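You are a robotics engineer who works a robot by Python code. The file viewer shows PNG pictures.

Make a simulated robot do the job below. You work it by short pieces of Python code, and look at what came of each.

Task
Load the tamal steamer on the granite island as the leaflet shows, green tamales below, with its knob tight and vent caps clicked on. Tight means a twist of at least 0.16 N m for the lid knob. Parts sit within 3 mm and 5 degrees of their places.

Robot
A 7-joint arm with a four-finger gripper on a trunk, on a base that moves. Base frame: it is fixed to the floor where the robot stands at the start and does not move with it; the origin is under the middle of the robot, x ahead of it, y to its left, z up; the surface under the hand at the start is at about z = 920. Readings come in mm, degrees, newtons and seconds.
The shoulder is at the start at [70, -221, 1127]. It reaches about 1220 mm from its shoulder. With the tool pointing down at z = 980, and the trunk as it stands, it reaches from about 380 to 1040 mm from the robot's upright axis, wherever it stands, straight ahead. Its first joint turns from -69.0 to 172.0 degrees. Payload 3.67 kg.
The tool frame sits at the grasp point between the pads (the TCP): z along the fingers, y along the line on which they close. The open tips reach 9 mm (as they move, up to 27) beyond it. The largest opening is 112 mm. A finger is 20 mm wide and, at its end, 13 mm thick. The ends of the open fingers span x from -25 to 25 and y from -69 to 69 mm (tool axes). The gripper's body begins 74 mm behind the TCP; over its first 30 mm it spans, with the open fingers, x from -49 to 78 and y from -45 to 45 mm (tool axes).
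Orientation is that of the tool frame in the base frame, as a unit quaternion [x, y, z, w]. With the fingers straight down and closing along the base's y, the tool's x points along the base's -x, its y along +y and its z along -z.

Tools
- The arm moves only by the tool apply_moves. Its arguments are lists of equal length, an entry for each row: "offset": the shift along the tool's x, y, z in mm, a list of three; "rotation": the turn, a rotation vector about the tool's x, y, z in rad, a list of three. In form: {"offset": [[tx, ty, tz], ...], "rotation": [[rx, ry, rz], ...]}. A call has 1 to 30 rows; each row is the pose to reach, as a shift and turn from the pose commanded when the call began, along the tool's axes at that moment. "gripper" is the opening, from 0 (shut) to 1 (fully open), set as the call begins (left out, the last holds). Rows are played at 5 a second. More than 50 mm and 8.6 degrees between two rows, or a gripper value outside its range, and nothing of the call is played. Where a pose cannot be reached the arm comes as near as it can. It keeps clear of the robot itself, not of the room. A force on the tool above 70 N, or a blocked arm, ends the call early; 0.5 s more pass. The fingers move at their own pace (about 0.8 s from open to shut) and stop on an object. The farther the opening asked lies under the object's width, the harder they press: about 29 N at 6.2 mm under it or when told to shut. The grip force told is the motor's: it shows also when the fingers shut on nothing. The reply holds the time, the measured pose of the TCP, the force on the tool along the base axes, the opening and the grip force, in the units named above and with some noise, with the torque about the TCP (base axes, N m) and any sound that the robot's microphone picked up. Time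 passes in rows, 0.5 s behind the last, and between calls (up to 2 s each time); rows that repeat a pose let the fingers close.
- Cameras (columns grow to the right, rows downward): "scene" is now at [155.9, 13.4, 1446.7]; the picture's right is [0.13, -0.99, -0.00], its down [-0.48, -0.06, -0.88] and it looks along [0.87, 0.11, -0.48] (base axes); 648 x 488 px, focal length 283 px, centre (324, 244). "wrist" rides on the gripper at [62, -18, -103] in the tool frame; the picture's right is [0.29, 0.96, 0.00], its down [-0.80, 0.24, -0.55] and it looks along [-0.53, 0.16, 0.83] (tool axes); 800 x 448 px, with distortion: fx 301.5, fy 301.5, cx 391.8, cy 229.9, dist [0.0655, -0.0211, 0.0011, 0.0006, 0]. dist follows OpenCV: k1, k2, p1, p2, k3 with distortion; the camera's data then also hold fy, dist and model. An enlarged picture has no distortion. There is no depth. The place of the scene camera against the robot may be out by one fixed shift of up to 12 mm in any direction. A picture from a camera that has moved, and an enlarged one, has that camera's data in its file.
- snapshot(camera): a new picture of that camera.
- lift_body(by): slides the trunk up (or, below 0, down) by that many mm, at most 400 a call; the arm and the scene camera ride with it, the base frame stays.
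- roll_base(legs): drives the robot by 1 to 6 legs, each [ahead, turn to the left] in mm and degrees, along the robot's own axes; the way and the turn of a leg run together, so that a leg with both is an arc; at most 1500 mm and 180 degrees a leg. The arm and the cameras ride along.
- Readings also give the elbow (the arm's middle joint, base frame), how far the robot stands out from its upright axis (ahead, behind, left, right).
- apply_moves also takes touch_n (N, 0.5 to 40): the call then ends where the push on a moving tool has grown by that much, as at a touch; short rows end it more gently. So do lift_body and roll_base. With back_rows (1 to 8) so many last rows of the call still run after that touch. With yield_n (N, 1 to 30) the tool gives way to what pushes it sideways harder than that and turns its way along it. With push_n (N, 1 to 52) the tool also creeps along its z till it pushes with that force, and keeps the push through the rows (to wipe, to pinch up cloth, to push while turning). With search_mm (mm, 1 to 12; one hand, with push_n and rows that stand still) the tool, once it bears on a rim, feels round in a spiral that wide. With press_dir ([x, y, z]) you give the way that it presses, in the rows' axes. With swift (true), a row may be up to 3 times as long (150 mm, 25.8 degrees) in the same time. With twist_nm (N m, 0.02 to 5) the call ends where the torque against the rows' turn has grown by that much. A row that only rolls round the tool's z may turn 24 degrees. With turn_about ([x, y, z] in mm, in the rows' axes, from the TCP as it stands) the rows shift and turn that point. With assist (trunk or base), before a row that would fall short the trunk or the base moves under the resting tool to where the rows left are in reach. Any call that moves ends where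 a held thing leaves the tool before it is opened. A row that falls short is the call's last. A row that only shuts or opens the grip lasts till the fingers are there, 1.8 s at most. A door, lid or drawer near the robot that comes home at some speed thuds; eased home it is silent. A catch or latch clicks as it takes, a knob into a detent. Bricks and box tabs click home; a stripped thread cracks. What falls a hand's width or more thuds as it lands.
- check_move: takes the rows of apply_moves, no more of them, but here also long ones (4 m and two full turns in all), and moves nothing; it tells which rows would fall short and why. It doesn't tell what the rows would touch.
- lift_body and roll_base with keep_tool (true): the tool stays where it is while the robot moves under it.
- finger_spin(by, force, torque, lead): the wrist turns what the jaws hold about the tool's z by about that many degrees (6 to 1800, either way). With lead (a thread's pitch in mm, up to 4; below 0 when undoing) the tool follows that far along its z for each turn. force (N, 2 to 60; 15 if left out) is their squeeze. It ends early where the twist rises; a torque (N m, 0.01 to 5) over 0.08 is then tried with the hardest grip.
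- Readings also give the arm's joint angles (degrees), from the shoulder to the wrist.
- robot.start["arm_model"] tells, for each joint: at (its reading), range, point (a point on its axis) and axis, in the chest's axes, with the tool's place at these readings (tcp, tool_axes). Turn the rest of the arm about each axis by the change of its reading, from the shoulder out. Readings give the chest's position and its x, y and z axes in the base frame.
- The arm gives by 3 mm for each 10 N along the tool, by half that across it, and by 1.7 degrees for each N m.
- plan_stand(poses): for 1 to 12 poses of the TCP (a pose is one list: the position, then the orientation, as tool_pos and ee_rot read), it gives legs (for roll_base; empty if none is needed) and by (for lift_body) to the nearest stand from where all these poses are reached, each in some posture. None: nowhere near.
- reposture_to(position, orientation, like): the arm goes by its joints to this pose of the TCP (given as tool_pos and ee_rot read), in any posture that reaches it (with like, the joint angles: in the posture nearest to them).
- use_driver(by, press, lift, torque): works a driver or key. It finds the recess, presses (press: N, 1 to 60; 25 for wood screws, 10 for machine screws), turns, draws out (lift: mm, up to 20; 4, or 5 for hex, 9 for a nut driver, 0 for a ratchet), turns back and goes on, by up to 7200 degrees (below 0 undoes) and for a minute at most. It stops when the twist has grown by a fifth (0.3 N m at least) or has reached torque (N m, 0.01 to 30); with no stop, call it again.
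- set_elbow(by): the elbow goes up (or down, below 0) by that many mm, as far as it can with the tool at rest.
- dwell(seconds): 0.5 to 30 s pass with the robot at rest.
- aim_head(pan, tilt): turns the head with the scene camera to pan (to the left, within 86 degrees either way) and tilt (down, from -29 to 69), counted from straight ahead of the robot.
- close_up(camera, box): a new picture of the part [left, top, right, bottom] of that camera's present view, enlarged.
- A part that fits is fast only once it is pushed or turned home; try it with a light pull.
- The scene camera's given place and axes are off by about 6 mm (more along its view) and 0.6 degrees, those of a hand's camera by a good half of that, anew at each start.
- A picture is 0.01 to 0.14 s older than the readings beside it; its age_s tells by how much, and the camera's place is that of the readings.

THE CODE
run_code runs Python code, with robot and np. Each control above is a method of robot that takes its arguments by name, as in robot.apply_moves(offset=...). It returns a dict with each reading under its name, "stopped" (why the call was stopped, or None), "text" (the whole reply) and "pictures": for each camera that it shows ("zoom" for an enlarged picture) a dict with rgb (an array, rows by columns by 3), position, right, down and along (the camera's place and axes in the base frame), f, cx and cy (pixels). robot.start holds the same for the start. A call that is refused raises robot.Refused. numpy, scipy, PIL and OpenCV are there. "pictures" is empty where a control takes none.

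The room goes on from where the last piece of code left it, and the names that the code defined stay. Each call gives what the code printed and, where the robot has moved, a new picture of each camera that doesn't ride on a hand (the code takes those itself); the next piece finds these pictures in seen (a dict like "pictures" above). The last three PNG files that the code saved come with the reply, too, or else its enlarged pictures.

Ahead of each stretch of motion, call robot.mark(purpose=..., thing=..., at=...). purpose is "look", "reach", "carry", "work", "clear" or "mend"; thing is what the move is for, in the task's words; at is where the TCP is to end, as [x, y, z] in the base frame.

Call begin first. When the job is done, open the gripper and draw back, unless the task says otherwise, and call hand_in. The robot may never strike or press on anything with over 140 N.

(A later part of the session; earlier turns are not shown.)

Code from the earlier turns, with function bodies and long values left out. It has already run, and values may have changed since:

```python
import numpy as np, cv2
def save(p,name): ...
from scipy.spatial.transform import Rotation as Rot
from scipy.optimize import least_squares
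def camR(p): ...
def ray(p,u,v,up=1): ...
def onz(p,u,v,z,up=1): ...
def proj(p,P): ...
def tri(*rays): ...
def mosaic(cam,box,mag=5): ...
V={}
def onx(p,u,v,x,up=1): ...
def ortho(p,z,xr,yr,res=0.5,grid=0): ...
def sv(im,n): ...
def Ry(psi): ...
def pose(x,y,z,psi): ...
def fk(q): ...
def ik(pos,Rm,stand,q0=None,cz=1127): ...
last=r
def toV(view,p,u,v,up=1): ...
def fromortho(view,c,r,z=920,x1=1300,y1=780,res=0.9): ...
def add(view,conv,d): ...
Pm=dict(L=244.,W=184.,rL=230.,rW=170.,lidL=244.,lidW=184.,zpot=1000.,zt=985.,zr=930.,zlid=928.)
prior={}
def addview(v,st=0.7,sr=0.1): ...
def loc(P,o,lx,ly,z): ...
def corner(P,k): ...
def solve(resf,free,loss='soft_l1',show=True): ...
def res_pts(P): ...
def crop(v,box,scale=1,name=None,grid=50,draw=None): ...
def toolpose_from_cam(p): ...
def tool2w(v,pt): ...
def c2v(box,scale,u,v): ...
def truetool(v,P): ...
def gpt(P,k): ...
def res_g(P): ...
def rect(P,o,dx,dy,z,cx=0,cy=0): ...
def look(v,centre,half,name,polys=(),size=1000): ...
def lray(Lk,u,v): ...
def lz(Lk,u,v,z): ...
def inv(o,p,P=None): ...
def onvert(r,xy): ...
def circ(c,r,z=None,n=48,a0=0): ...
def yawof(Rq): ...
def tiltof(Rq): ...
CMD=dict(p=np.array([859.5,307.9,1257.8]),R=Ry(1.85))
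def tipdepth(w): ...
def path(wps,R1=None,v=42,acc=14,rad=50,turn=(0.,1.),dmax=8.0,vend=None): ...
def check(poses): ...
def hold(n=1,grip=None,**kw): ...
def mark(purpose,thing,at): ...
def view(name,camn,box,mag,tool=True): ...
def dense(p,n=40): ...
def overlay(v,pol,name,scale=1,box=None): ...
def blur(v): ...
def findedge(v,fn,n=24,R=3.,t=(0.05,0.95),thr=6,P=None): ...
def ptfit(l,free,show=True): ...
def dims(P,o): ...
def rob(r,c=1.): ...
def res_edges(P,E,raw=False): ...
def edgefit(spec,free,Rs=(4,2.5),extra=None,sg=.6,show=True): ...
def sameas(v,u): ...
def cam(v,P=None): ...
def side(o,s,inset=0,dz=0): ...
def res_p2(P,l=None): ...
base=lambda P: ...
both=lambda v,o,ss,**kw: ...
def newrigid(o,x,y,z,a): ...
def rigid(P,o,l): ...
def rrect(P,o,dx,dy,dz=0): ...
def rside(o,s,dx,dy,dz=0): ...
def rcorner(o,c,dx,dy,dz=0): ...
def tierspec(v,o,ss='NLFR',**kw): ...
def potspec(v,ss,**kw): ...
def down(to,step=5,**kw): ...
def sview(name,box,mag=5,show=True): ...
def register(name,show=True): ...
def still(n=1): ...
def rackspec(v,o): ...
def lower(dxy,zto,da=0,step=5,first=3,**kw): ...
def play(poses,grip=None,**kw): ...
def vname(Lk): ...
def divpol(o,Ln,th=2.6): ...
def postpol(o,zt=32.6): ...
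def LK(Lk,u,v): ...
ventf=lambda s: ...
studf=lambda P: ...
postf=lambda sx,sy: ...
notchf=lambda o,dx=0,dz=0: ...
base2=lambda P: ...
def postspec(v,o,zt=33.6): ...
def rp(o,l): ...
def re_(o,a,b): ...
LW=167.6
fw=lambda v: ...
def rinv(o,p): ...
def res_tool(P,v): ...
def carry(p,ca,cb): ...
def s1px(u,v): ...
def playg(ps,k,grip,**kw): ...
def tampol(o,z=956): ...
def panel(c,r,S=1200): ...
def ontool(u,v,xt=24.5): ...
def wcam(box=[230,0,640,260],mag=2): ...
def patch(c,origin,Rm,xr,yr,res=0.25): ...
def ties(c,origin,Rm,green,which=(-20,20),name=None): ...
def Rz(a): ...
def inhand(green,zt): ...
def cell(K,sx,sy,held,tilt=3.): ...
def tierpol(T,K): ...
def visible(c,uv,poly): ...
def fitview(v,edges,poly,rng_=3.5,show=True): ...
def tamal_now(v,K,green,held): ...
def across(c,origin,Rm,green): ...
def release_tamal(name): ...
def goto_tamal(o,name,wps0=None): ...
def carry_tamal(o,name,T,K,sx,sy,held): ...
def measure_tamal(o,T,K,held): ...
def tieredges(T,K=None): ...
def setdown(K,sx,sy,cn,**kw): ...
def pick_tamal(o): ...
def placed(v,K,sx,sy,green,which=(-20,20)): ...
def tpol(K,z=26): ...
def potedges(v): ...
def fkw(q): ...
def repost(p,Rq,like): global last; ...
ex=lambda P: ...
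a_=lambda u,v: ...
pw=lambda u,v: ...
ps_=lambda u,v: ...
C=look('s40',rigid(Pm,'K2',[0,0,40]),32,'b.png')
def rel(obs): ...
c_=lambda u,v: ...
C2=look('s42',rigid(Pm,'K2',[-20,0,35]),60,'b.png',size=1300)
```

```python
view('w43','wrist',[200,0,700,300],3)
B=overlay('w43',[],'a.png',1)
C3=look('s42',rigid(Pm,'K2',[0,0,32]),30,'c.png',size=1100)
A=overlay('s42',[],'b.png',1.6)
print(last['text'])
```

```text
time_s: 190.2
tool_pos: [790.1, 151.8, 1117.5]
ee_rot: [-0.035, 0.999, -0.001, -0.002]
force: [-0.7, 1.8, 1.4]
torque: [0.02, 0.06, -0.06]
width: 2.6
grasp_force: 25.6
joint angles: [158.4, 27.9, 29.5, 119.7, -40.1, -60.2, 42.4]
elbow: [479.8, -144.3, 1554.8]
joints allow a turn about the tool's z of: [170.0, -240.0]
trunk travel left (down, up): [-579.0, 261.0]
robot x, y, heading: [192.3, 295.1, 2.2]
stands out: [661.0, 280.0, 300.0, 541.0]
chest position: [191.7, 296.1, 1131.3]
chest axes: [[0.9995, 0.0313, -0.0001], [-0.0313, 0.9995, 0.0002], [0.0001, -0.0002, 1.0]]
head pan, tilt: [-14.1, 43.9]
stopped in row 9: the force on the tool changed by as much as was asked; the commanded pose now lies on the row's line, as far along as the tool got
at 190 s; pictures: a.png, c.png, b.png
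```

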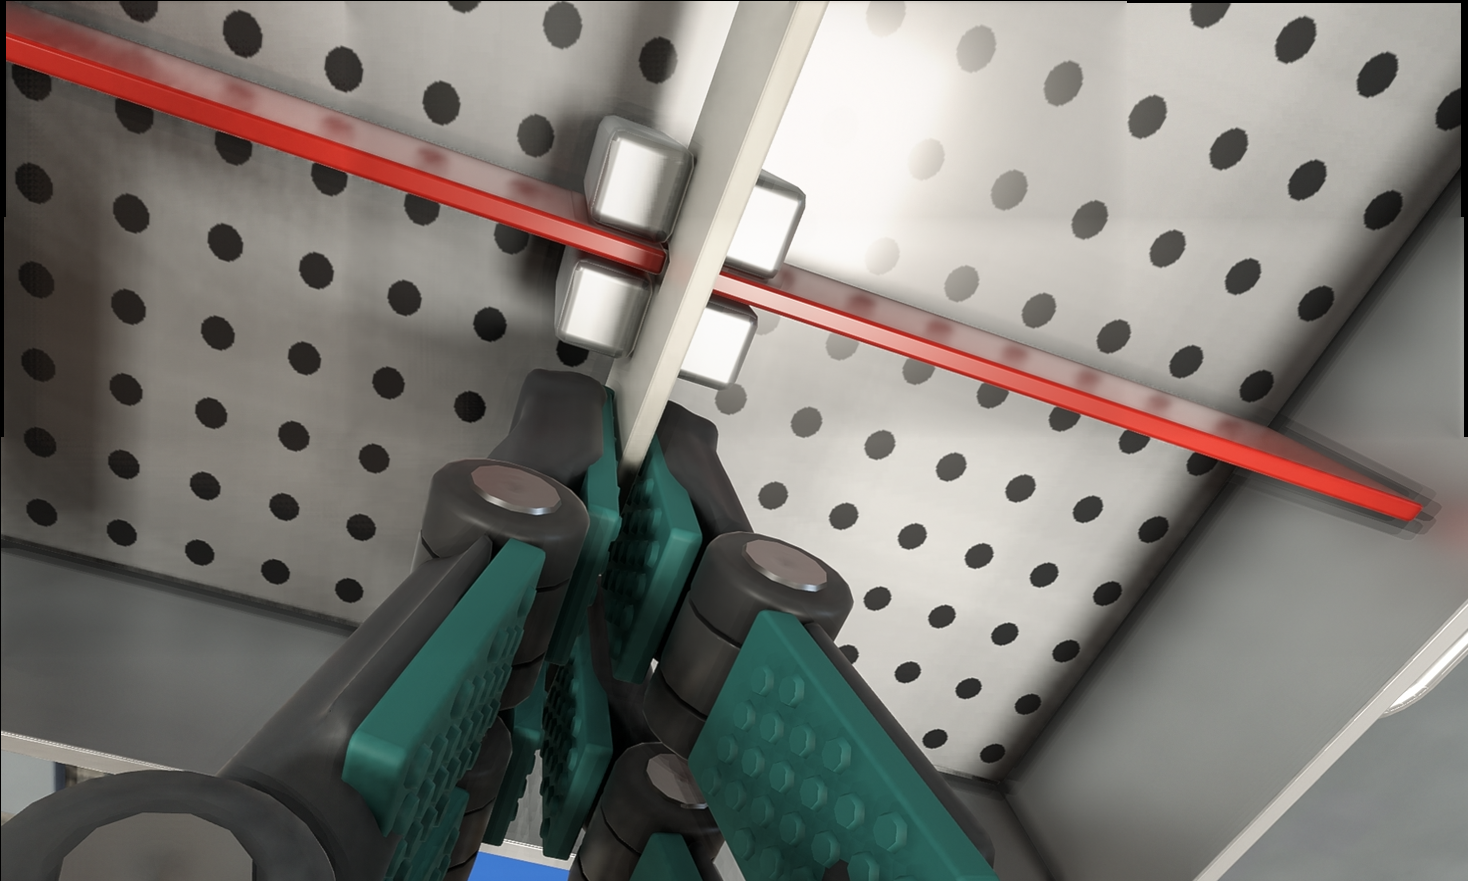

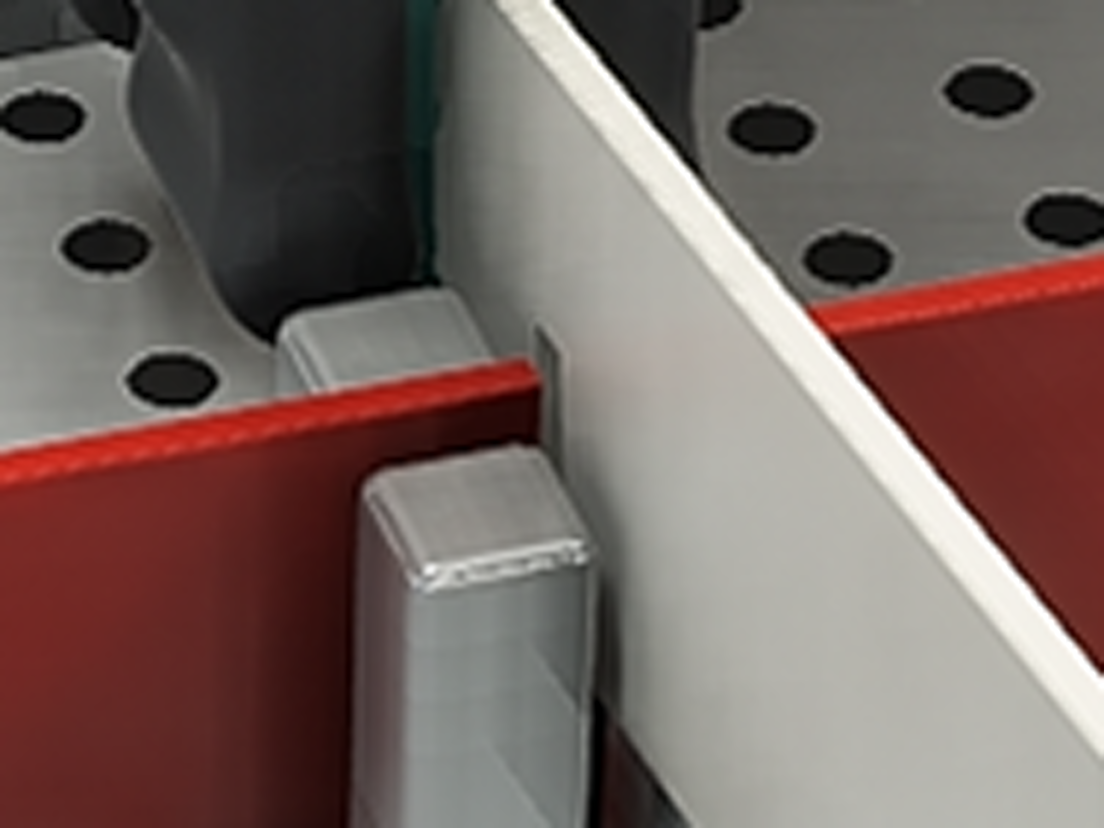

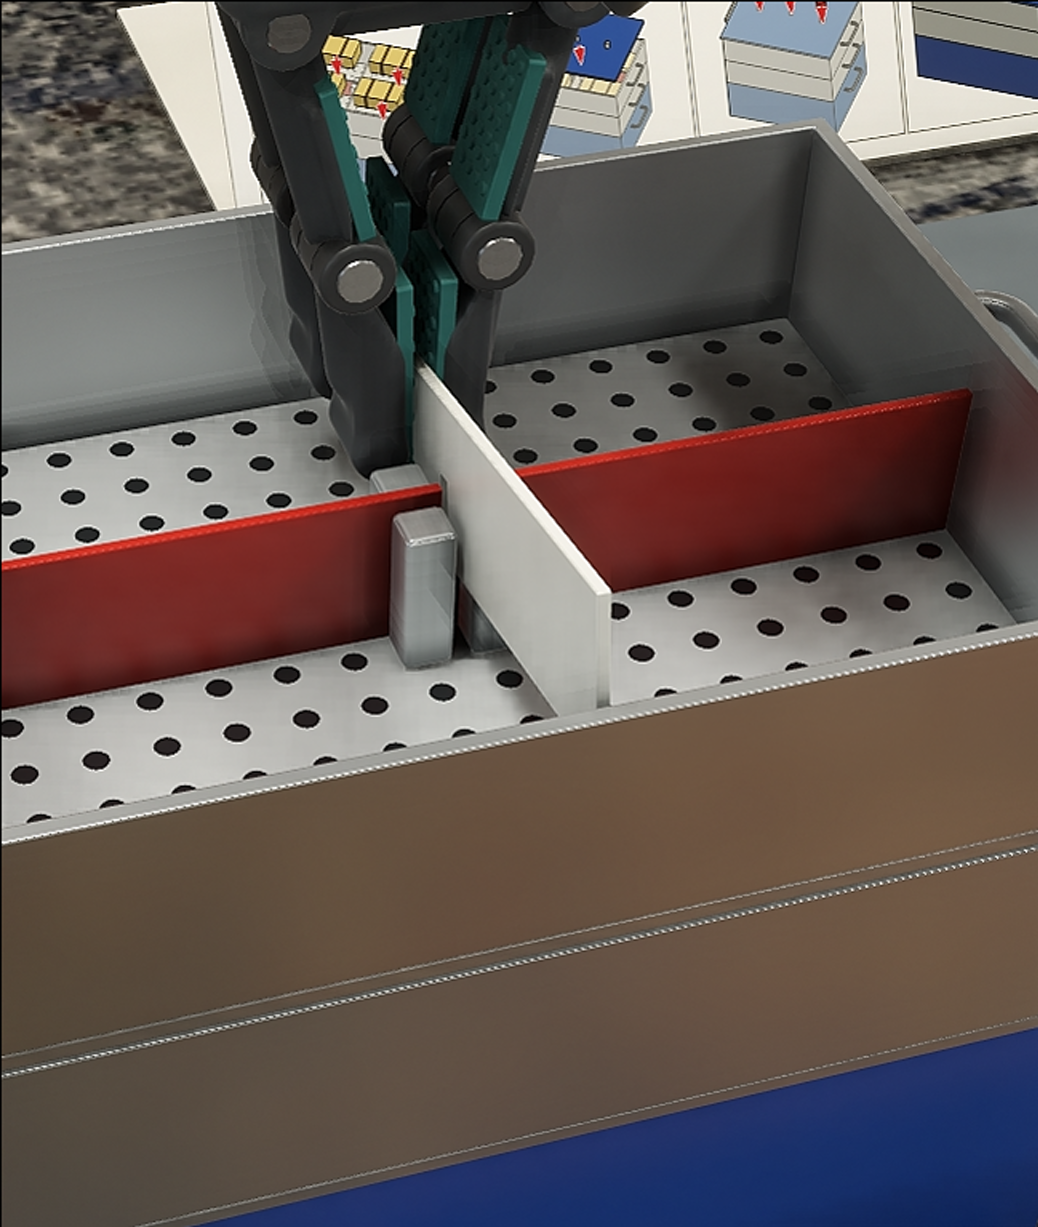

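```python
c3=lambda u,v:np.array(c2v(C3['box'],C3['sc'],u,v));c2_=lambda u,v:np.array(c2v(C2['box'],C2['sc'],u,v));w_=lambda u,v:np.array([u,v])/1.4
fh=newrigid('h',Pm['K2x'],Pm['K2y'],Pm['K2z']+55,Pm['K2a']-90);prior['hu']=(0,20);prior['hv']=(0,1)
for i in range(3): prior[f's42_{i}']=(Pm[f's42_{i}'],1.);prior[f'w42_{i}']=(0,1.5)
for i in range(3,6): prior[f'w42_{i}']=(0,.2)
l=[('s42',rp('h',[0,-LW/2,0]),c2_(911,589)),('s42',rp('h',[-1.3,2.3,-18]),c3(535,322)),('s42',rp('h',[-1.3,-2.3,-18]),c3(563,355)),
   ('w42',rp('h',[1.3,-2.3,-18]),w_(503,527)),('w42',rp('h',[1.3,2.3,-18]),w_(470,620)),
   ('w42',rp('K2',[-7.45,-7.45,33.6]),w_(430,320)),('w42',rp('K2',[7.45,-7.45,33.6]),w_(323,655)),('w42',rp('K2',[0,-2,36.6]),w_(484,534)),
   ('s42',rp('K2',[-7.45,7.45,33.6]),c3(479,514)),('s42',rp('K2',[0,2,36.6]),c3(535,371))]
E=[('s42',re_('h',[-1.3,-80,-36],[-1.3,0,-36]),np.array([c3(606,712),c3(690,826),c2_(815,845)]),.8),('s42',re_('h',[1.3,-80,0],[1.3,30,0]),np.array([c3(555,0),c3(812,311),c3(1100,672)]),.8),
   ('s42',re_('h',[1.3,-LW/2,0],[1.3,-LW/2,-36]),np.array([c2_(929,600),c2_(927,820)]),.8),('w42',re_('h',[-1.3,-20,0],[-1.3,20,0]),np.array([w_(863,5),w_(532,822)]),1.5)]
solve(lambda P:np.r_[np.concatenate([(proj(cam(v,P),fn(P))[0]-uv)/1.2 for v,fn,uv in l]),res_edges(P,E)],fh+fw('w42')+fw('s42')[:3])
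print(np.round([proj(cam(v),fn(Pm))[0]-uv for v,fn,uv in l],1).tolist(),np.round(res_edges(Pm,E),1))
for q in [[0,0,-36],[0,0,-18],[0,-LW/2,-36],[0,-LW/2,0],[0,LW/2,-36],[0,LW/2,0]]: print(q,rinv('K2',rigid(Pm,'h',q)))
_=overlay('w42',divpol('h',LW)+postpol('K2')+tierpol('T2','K2')[:3],'a.png',1.4);_=look('s42',rigid(Pm,'K2',[-20,0,35]),60,'b.png',divpol('h',LW)+postpol('K2'),size=1300)
```

```text
hx=752.32(0.18)  hy=149.06(0.23)  hz=1121.40(0.49)  ha=-86.06(0.32)  hu=-10.08(0.30)  hv=-0.09(0.52)  w42_0=1.36(0.46)  w42_1=-0.35(0.45)  w42_2=3.73(1.15)  w42_3=-0.02(0.20)  w42_4=-0.04(0.19)  w42_5=-0.03(0.19)  s42_0=0.37(0.91)  s42_1=0.43(0.33)  s42_2=5.25(0.74)
[[0.6, -0.3], [-0.3, -0.1], [-0.5, 0.5], [0.7, -1.6], [-1.1, 1.6], [-3.9, -0.3], [0.1, -1.2], [2.6, 4.1], [0.3, -0.3], [-0.1, -0.2]] [-0.3 -0.   0.3 -0.4  0.2  0.3 -0.1 -0.2  0.1  0.1]
[0, 0, -36] [-1.9 -0.4 19.7]
[0, 0, -18] [ 1.3 -0.4 37.5]
[0, -83.8, -36] [-84.4  -0.1  34.4]
[0, -83.8, 0] [-78.1  -0.1  69.8]
[0, 83.8, -36] [80.6 -0.7  5.1]
[0, 83.8, 0] [86.9 -0.7 40.5]
at 190 s; pictures: a.png, b.png
```

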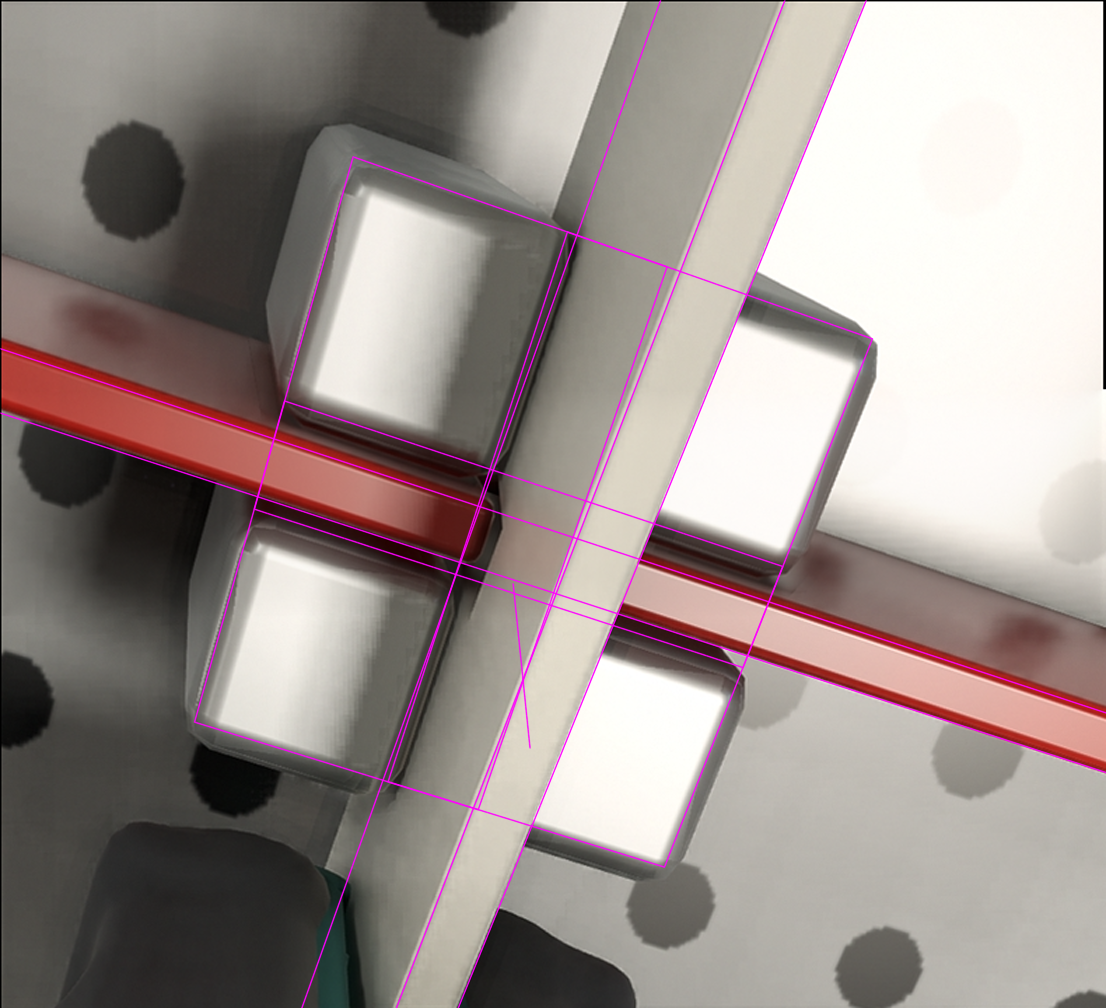

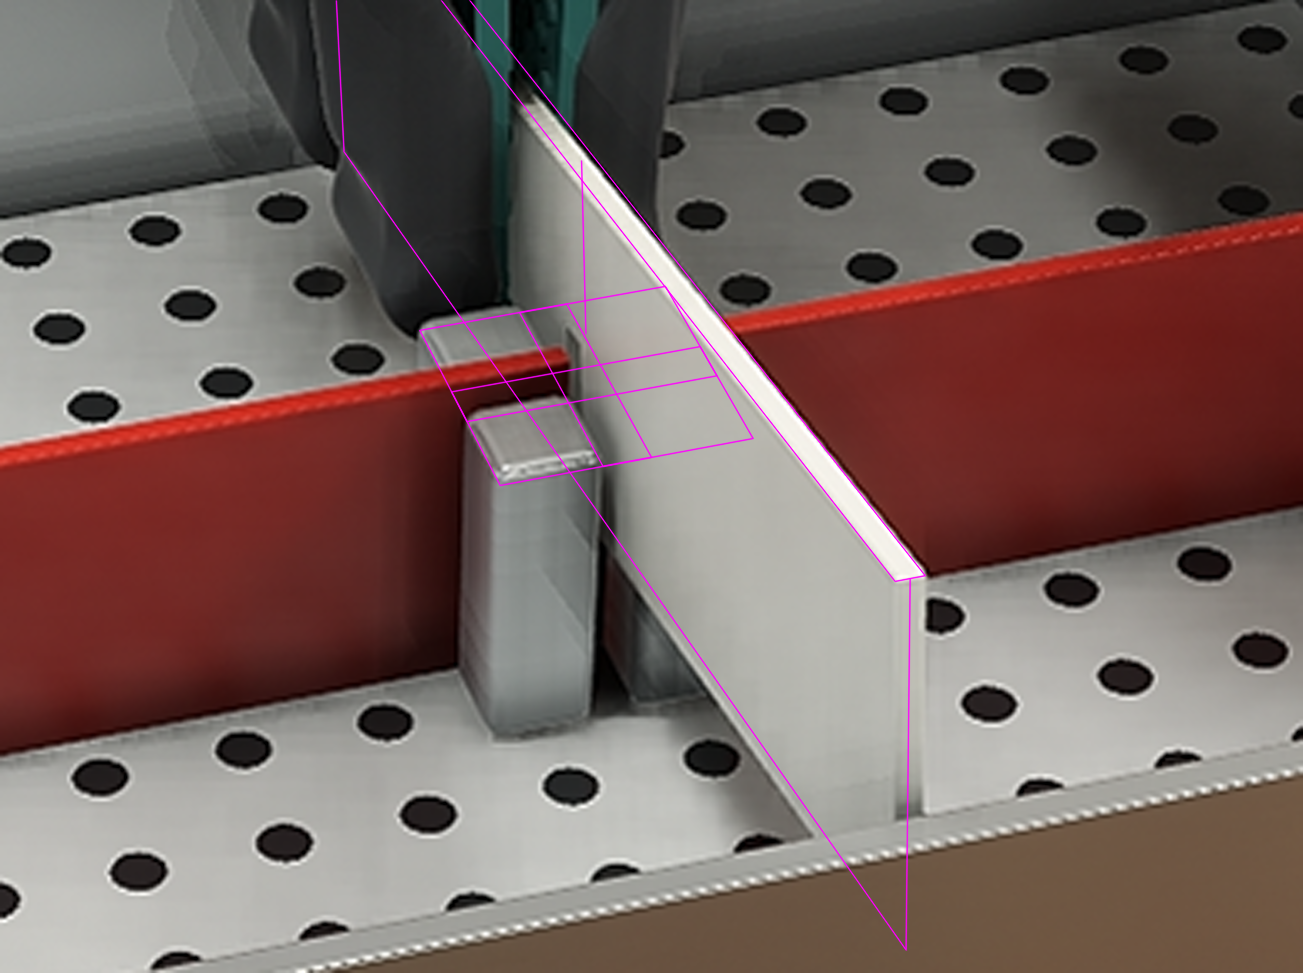

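```python
tt=truetool('w42',Pm);print('true tool in rack',rinv('K2',tt[0]),CMD['p'])
nb=rigid(Pm,'h',[0,0,-36]);ax=Rz(Pm['K2a'])[:,1];ex=Rz(Pm['K2a'])[:,0]
arm=tt[0]-nb;p0=CMD['p'].copy();R0=CMD['R']
def lev(s): 
    Rr=Rot.from_rotvec(-ax*np.radians(9.7*s));return (p0+Rr.apply(arm)-arm+(ex*1.8+ax*0.2)*s+[0,0,1.5*min(1,3*s)],Rr*R0)
ps=[lev(s) for s in (.12,.35,.62,.87,1)]
print(ps[-1][0],check(ps))
mark('mend','second white divider',ps[-1][0])
r=play(ps)
view('w44','wrist',[365,25,500,150],5.9);sview('s44',[290,160,400,290],5.9)
_=overlay('w44',[],'a.png',1.4)
C2=look('s44',rigid(Pm,'K2',[-20,0,35]),60,'b.png',size=1300);C3=look('s44',rigid(Pm,'K2',[0,0,32]),30,'c.png',size=1100)
```

```text
true tool in rack [43.6 -1.  55.3] [ 790.1  152.2 1117.5]
[ 785.2  152.  1126.2] every row is in reach
t=191.6 n=5 pos [ 784.7  152.7 1126. ] err [-0.5  0.7 -0.2] yaw -0.27 tilt [9.35, 0.55] F [0.1, -0.4, -0.1] T [0.03, -0.02, 0.03] w 2.6 g 25.2 q [163.5, 27.2, 27.4, 124.7, -45.9, -51.5, 47.1] stopped None ["joints allow a turn about the tool's z of: [140.0, -240.0]"]
s44 n 9 reported [0.2 0.  4.3] moved [0.08, -0.07, 4.27] med res 0.08
at 192 s; pictures: scene, a.png, b.png, c.png
```

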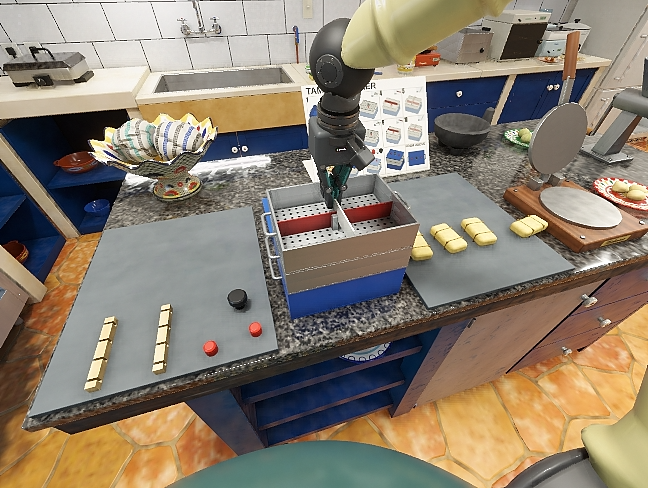

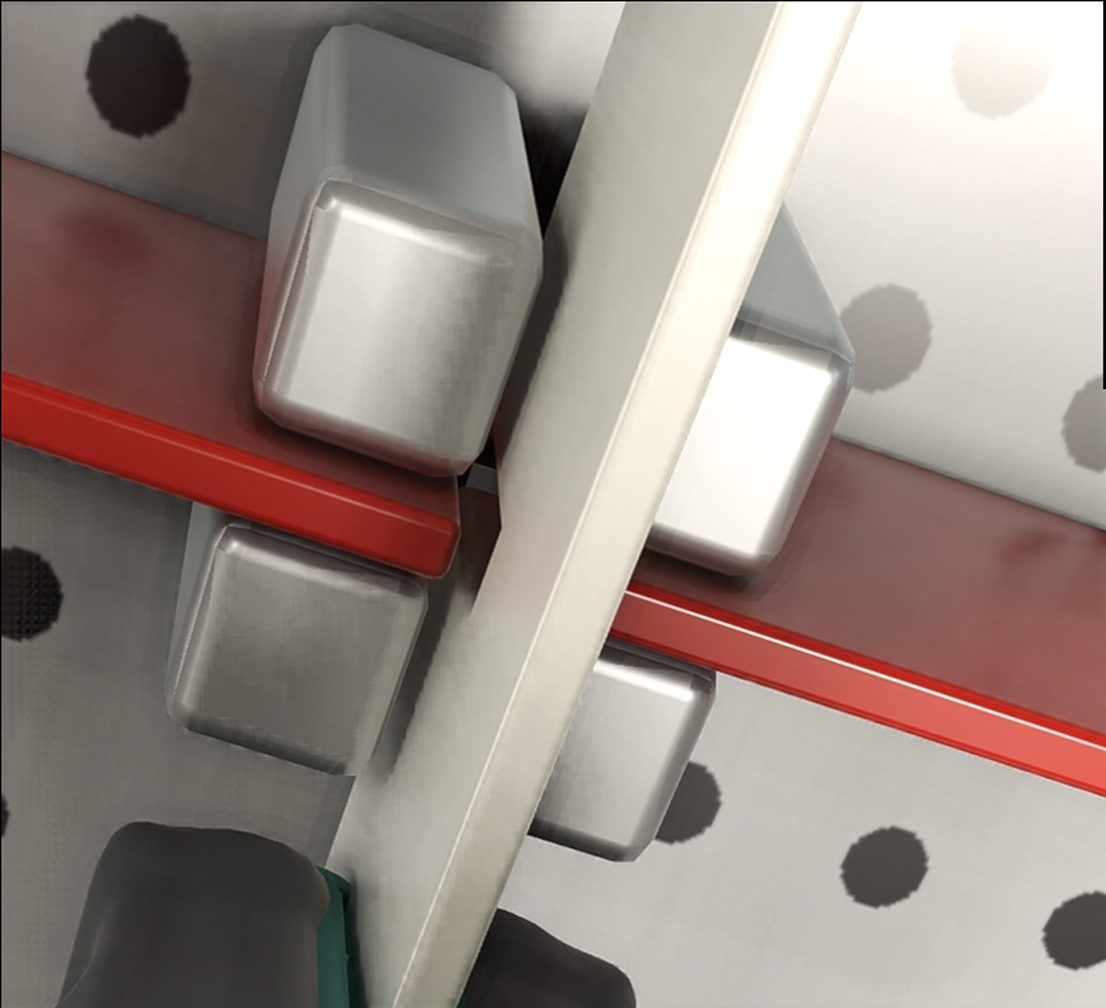

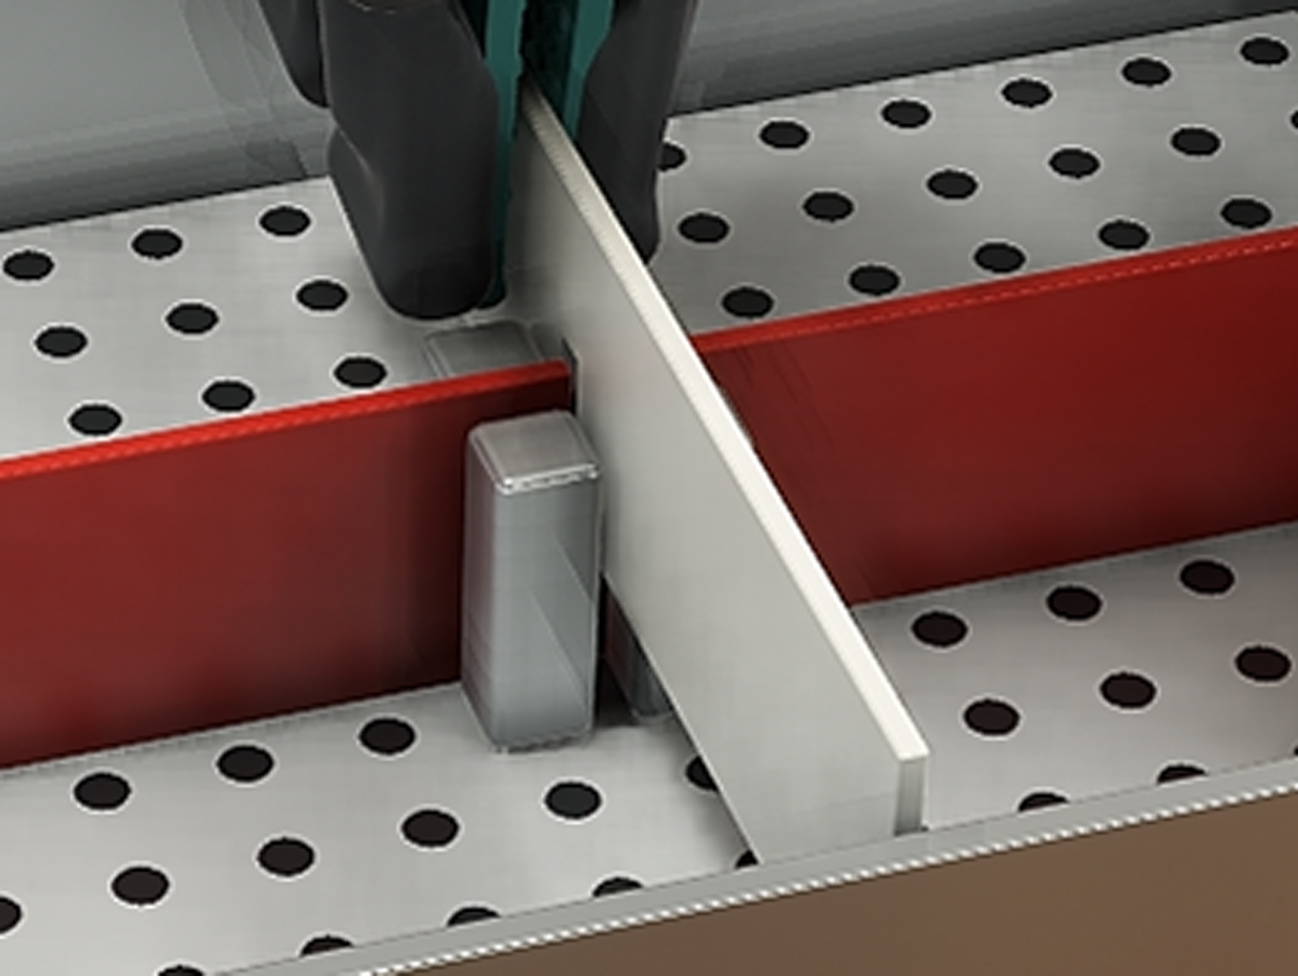

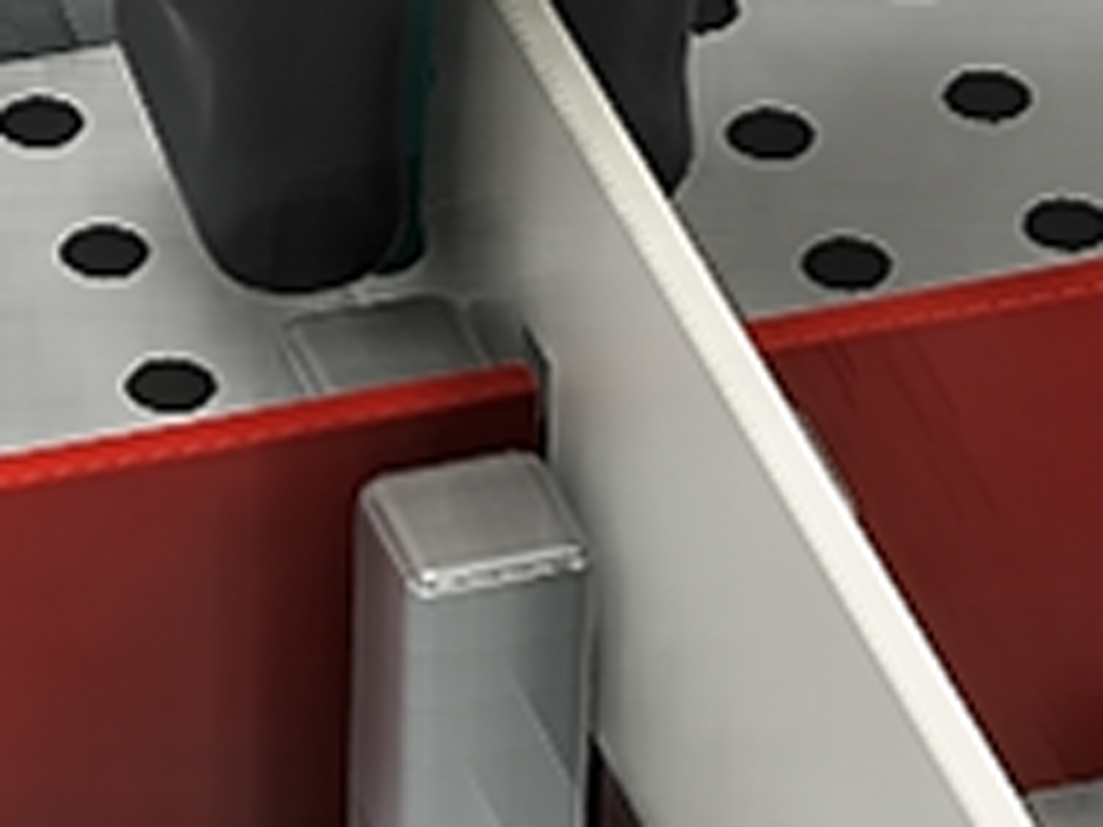

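```python
fh=newrigid('h',Pm['K2x'],Pm['K2y'],Pm['K2z']+55,Pm['K2a']-90)
for i in range(3): prior[f's44_{i}']=(Pm[f's44_{i}'],1.);prior[f'w44_{i}']=(0,1.5)
for i in range(3,6): prior[f'w44_{i}']=(0,.2)
l=[('s44',rp('h',[0,-LW/2,0]),c2_(912,757)),('s44',rp('h',[-1.3,2.3,-18]),c3(525,322)),('s44',rp('h',[-1.3,-2.3,-18]),c3(549,368)),
   ('w44',rp('h',[1.3,-2.3,-18]),w_(502,527)),('w44',rp('h',[1.3,2.3,-18]),w_(470,620)),
   ('w44',rp('K2',[-7.45,-7.45,33.6]),w_(400,325)),('w44',rp('K2',[7.45,-7.45,33.6]),w_(299,648)),('w44',rp('K2',[0,-2.3,36.6]),w_(451,552)),
   ('s44',rp('K2',[-7.45,7.45,33.6]),c3(474,520)),('s44',rp('K2',[0,2,36.6]),c3(531,378))]
E=[('s44',re_('h',[-1.3,-80,-36],[-1.3,0,-36]),np.array([c3(597,738),c3(645,826),c2_(762,862)]),.8),('s44',re_('h',[1.3,-80,0],[1.3,30,0]),np.array([c3(553,0),c3(750,325),c3(1030,790)]),.8),
   ('w44',re_('h',[-1.3,-20,0],[-1.3,20,0]),np.array([w_(860,5),w_(532,822)]),1.5)]
solve(lambda P:np.r_[np.concatenate([(proj(cam(v,P),fn(P))[0]-uv)/1.2 for v,fn,uv in l]),res_edges(P,E)],fh+fw('w44')+fw('s44')[:3])
print(np.round([proj(cam(v),fn(Pm))[0]-uv for v,fn,uv in l],1).tolist(),np.round(res_edges(Pm,E),1))
for q in [[0,0,-36],[0,0,-18],[0,-LW/2,-36],[0,LW/2,-36]]: print(q,rinv('K2',rigid(Pm,'h',q)))
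```

```text
hx=747.85(0.27)  hy=149.63(0.22)  hz=1122.84(0.54)  ha=-86.07(0.31)  hu=-0.41(0.32)  hv=-0.04(0.57)  w44_0=0.46(0.47)  w44_1=0.15(0.44)  w44_2=0.90(0.85)  w44_3=-0.04(0.19)  w44_4=-0.03(0.18)  w44_5=-0.02(0.19)  s44_0=0.70(1.03)  s44_1=0.22(0.35)  s44_2=5.46(0.85)
[[0.5, -0.2], [-0.5, -0.1], [0.0, 0.4], [1.0, -2.1], [-1.8, 2.2], [-0.5, 0.8], [-0.3, 0.0], [1.1, -0.9], [0.4, -0.3], [-0.1, -0.4]] [ 0.2  0.3  0.6 -0.2  0.3  0.7  0.3  0.1]
[0, 0, -36] [-0.2  0.5 20.6]
[0, 0, -18] [-0.1  0.5 38.6]
[0, -83.8, -36] [-84.    0.8  21.2]
[0, 83.8, -36] [83.6  0.2 20. ]
at 192 s; pictures: none, as the robot has not moved
```

```python
mark('carry','second white divider',CMD['p']-[0,0,20.3])
r=lower([0.2,-0.2],CMD['p'][2]-20.3,first=3,step=4.5,touch_n=4)
view('w45','wrist',[365,25,500,150],5.9);sview('s45',[290,160,400,290],5.9)
_=overlay('w45',[],'a.png',1.2)
C2=look('s45',rigid(Pm,'K2',[-20,0,35]),60,'b.png',size=1300)
```

```text
t=193.4 n=5 pos [ 786.2  151.3 1109.3] err [ 0.8 -0.5  3.4] yaw -0.27 tilt [9.46, 0.55] F [0.3, -1.3, 1.6] T [-0.02, -0.1, -0.02] w 2.6 g 25.6 q [162.5, 26.9, 26.7, 125.6, -47.4, -49.5, 48.2] stopped stopped in row 5: the force on the tool changed by as much as was asked; the commanded pose now lies on the row's line, as far along as the tool got ["joints allow a turn about the tool's z of: [150.0, -240.0]", "stopped in row 5: the force on the tool changed by as much as was asked; the commanded pose now lies on the row's line, as far along as the tool got"]
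s45 n 8 reported [-0.1 -0.3  4.1] moved [-0.17, -0.29, 4.11] med res 0.09
at 193 s; pictures: scene, a.png, b.png
```

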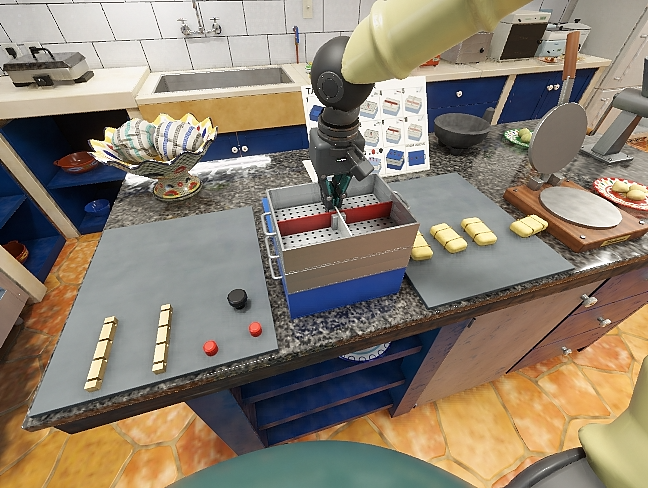

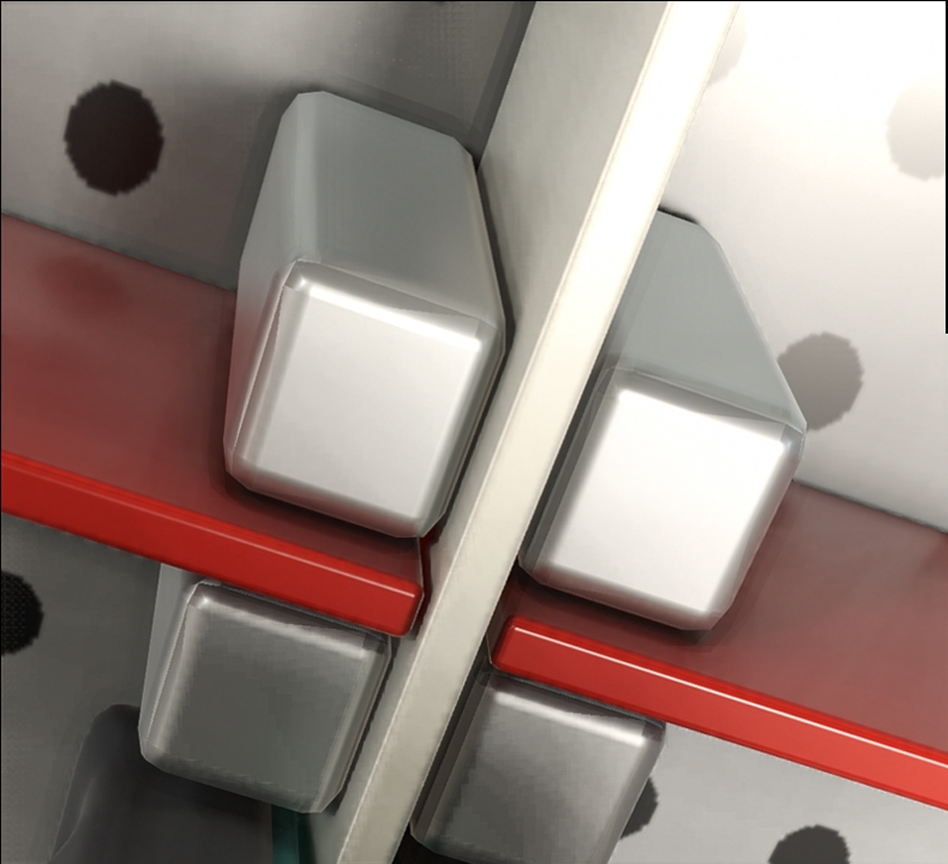

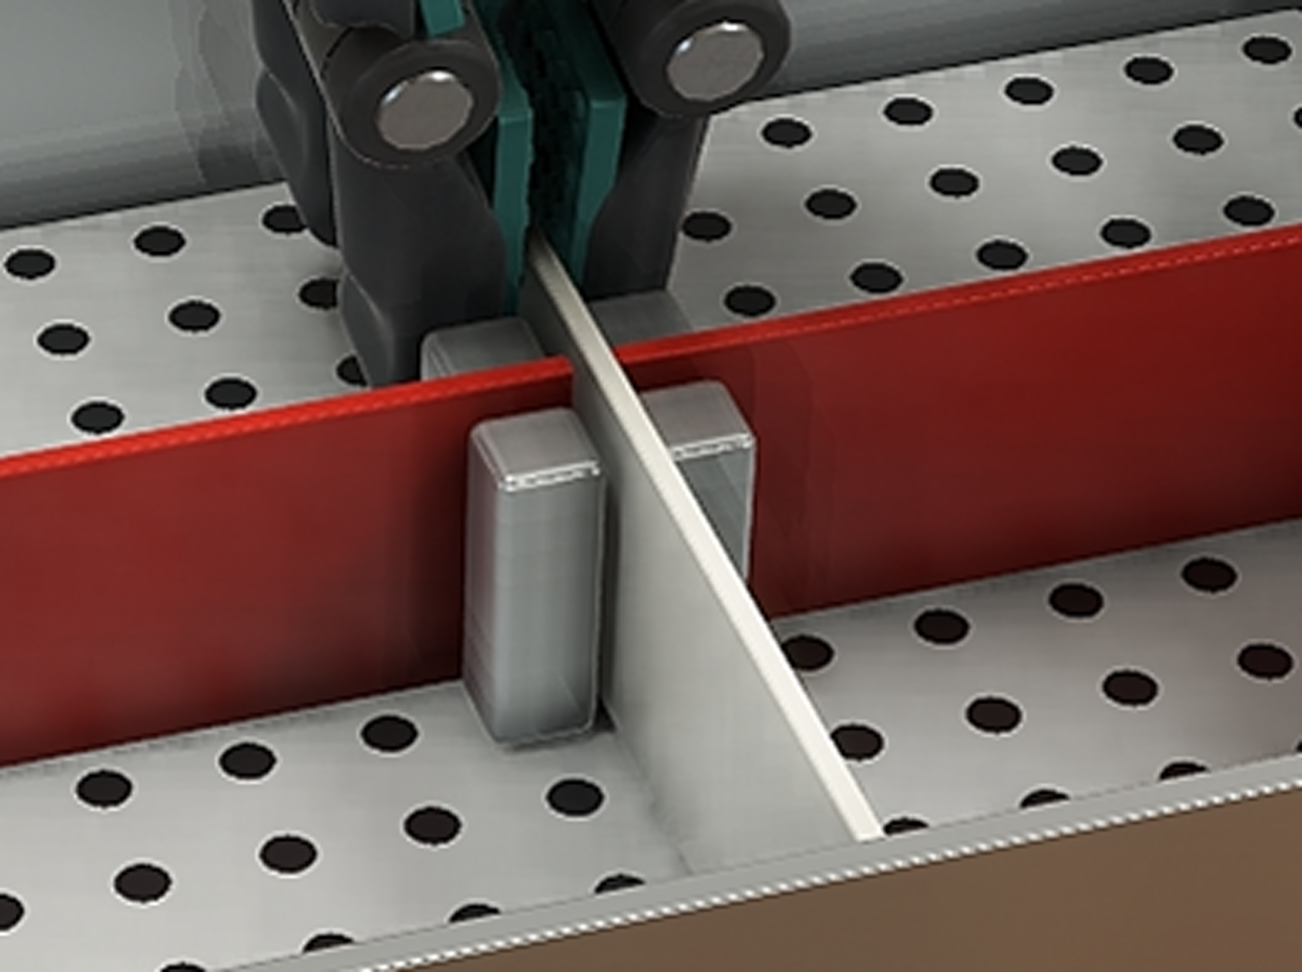

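```python
mark('clear','second white divider',CMD['p']+[0,0,60])
r=hold(1,grip=16)
view('w46','wrist',[60,0,780,330],2);sview('s46',[250,160,430,290],5.9)
_=overlay('w46',[],'a.png',1)
C2=look('s46',rigid(Pm,'K2',[-20,0,35]),60,'b.png',size=1300)
```

```text
t=193.9 n=1 pos [ 786.3  150.9 1109.1] err [ 0.9 -0.9 -0.2] yaw -0.27 tilt [9.46, 0.55] F [0.3, -0.3, 0.0] T [0.02, 0.0, -0.03] w 15.9 g 0.0 q [162.5, 26.9, 26.7, 125.7, -47.5, -49.5, 48.2] stopped None ['mean force: [-0.3, -0.2, 0.43]', "joints allow a turn about the tool's z of: [150.0, -240.0]"]
s46 n 47 reported [ 0.1 -0.3  4.1] moved [0.06, -0.42, 4.24] med res 0.08
at 194 s; pictures: scene, a.png, b.png
```

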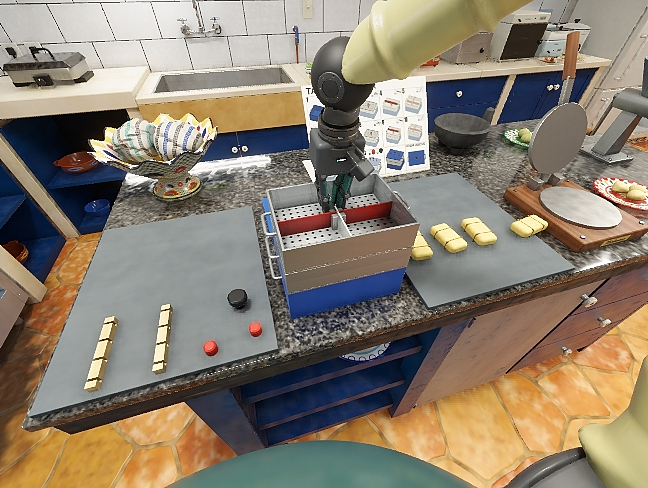

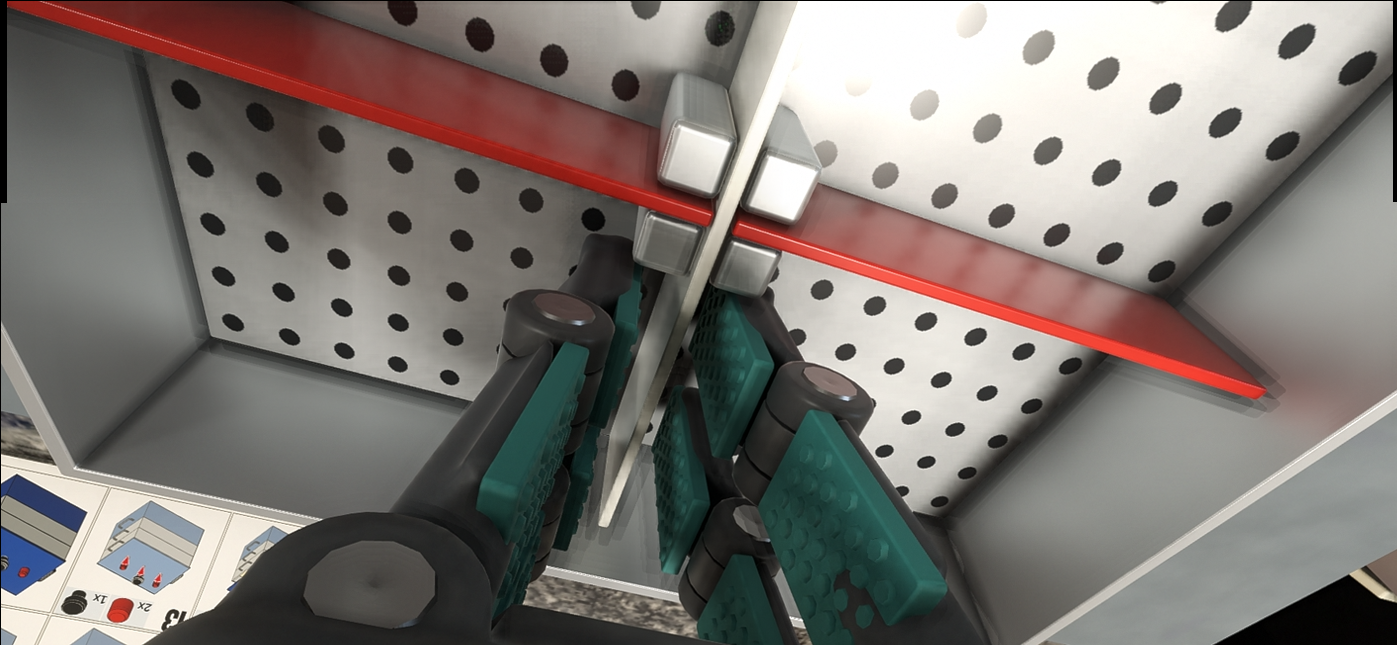

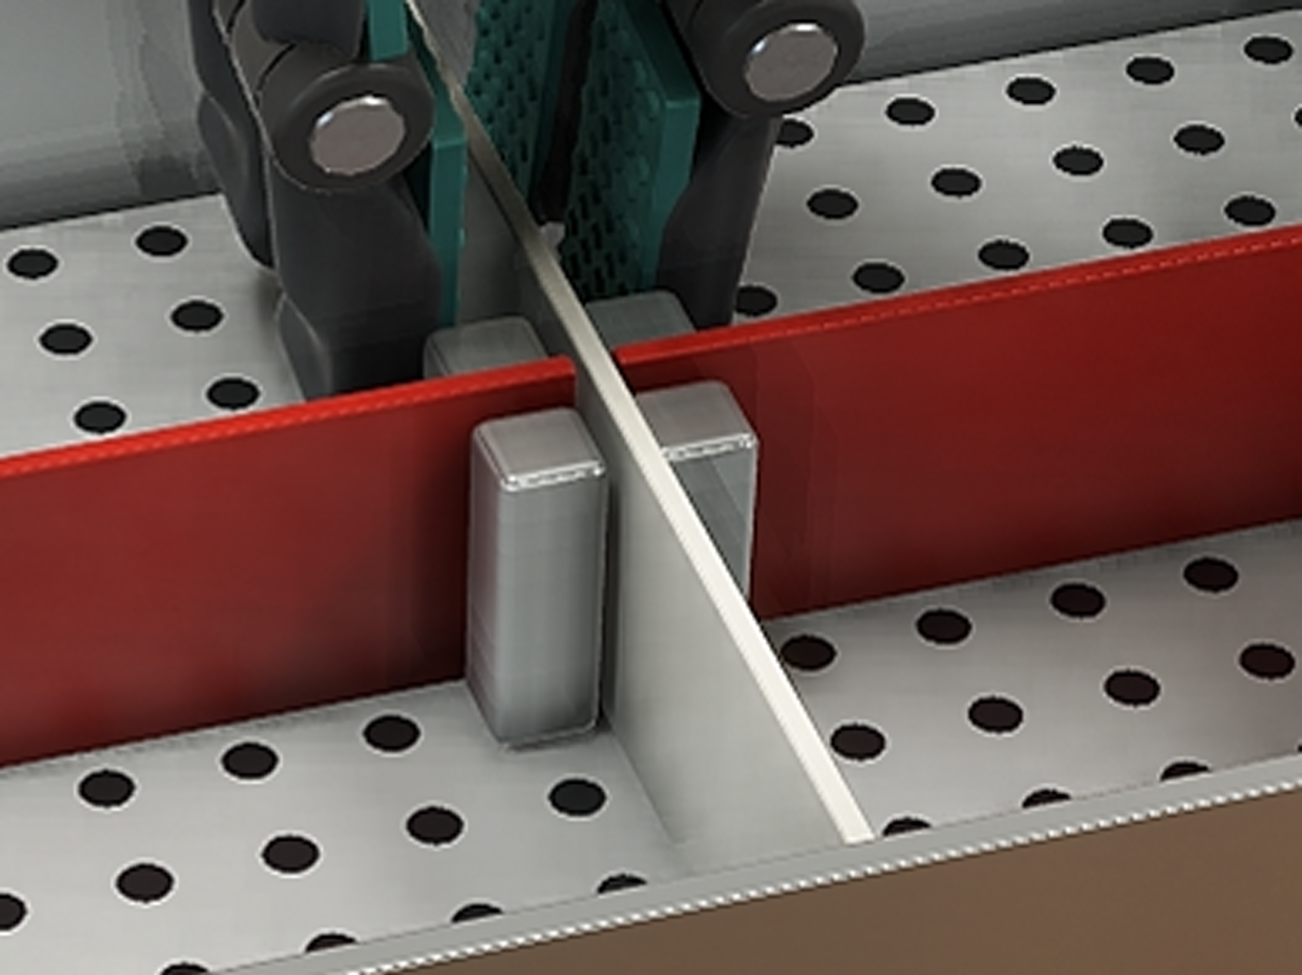

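```python
def goto_tamal(o,name,grip=None):
    p0=CMD['p'].copy();g=loc(Pm,o,0,0,968.0);mark('reach',name,g)
    zt=1182
    if g[1]>-100: wps=[np.r_[p0[:2],zt],np.r_[g[:2],zt],g+[0,0,52]];rad=[26,45,0]
    else: wps=[np.r_[p0[:2],zt],np.r_[g[0],-25,zt],g+[0,0,105],g+[0,0,52]];rad=[26,60,45,0]
    ps=path(wps,Pm[o+'a'],v=44,acc=13,rad=rad,turn=(.17,.93),dmax=8.2)
    t=check(ps);assert t.startswith('every'),t
    r=play(ps,grip=grip);print('elbow',r['elbow']);assert not r['stopped']
goto_tamal('Y1','first yellow tamal',grip=60)
c=wcam();sv(c['rgb'],'b.png');o='Y1'
print(ties(c,loc(Pm,o,0,0,956.5),Rz(Pm[o+'a']),False,which=(-20,20),name='c.png'),across(c,loc(Pm,o,0,0,948),Rz(Pm[o+'a']),False))
```

```text
t=197.2 n=14 pos [ 775.5  -63.1 1020.3] err [-0.5  0.7  0.3] yaw -1.84 tilt [-0.0, 0.11] F [-0.7, 0.7, 0.4] T [-0.01, 0.02, -0.01] w 59.6 g 0.0 q [147.7, 67.3, 36.7, 123.8, -72.9, -81.3, 45.0] stopped None ["joints allow a turn about the tool's z of: [220.0, -220.0]"]
elbow [425.6, -389.1, 1302.1]
(np.float64(1.9070152626555537), np.float64(-0.01992986388732692), np.float64(0.16912669390439988), np.float64(0.25445450217308974)) (np.float64(-0.75), np.float64(48.5))
at 197 s; pictures: scene, b.png, c.png
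```

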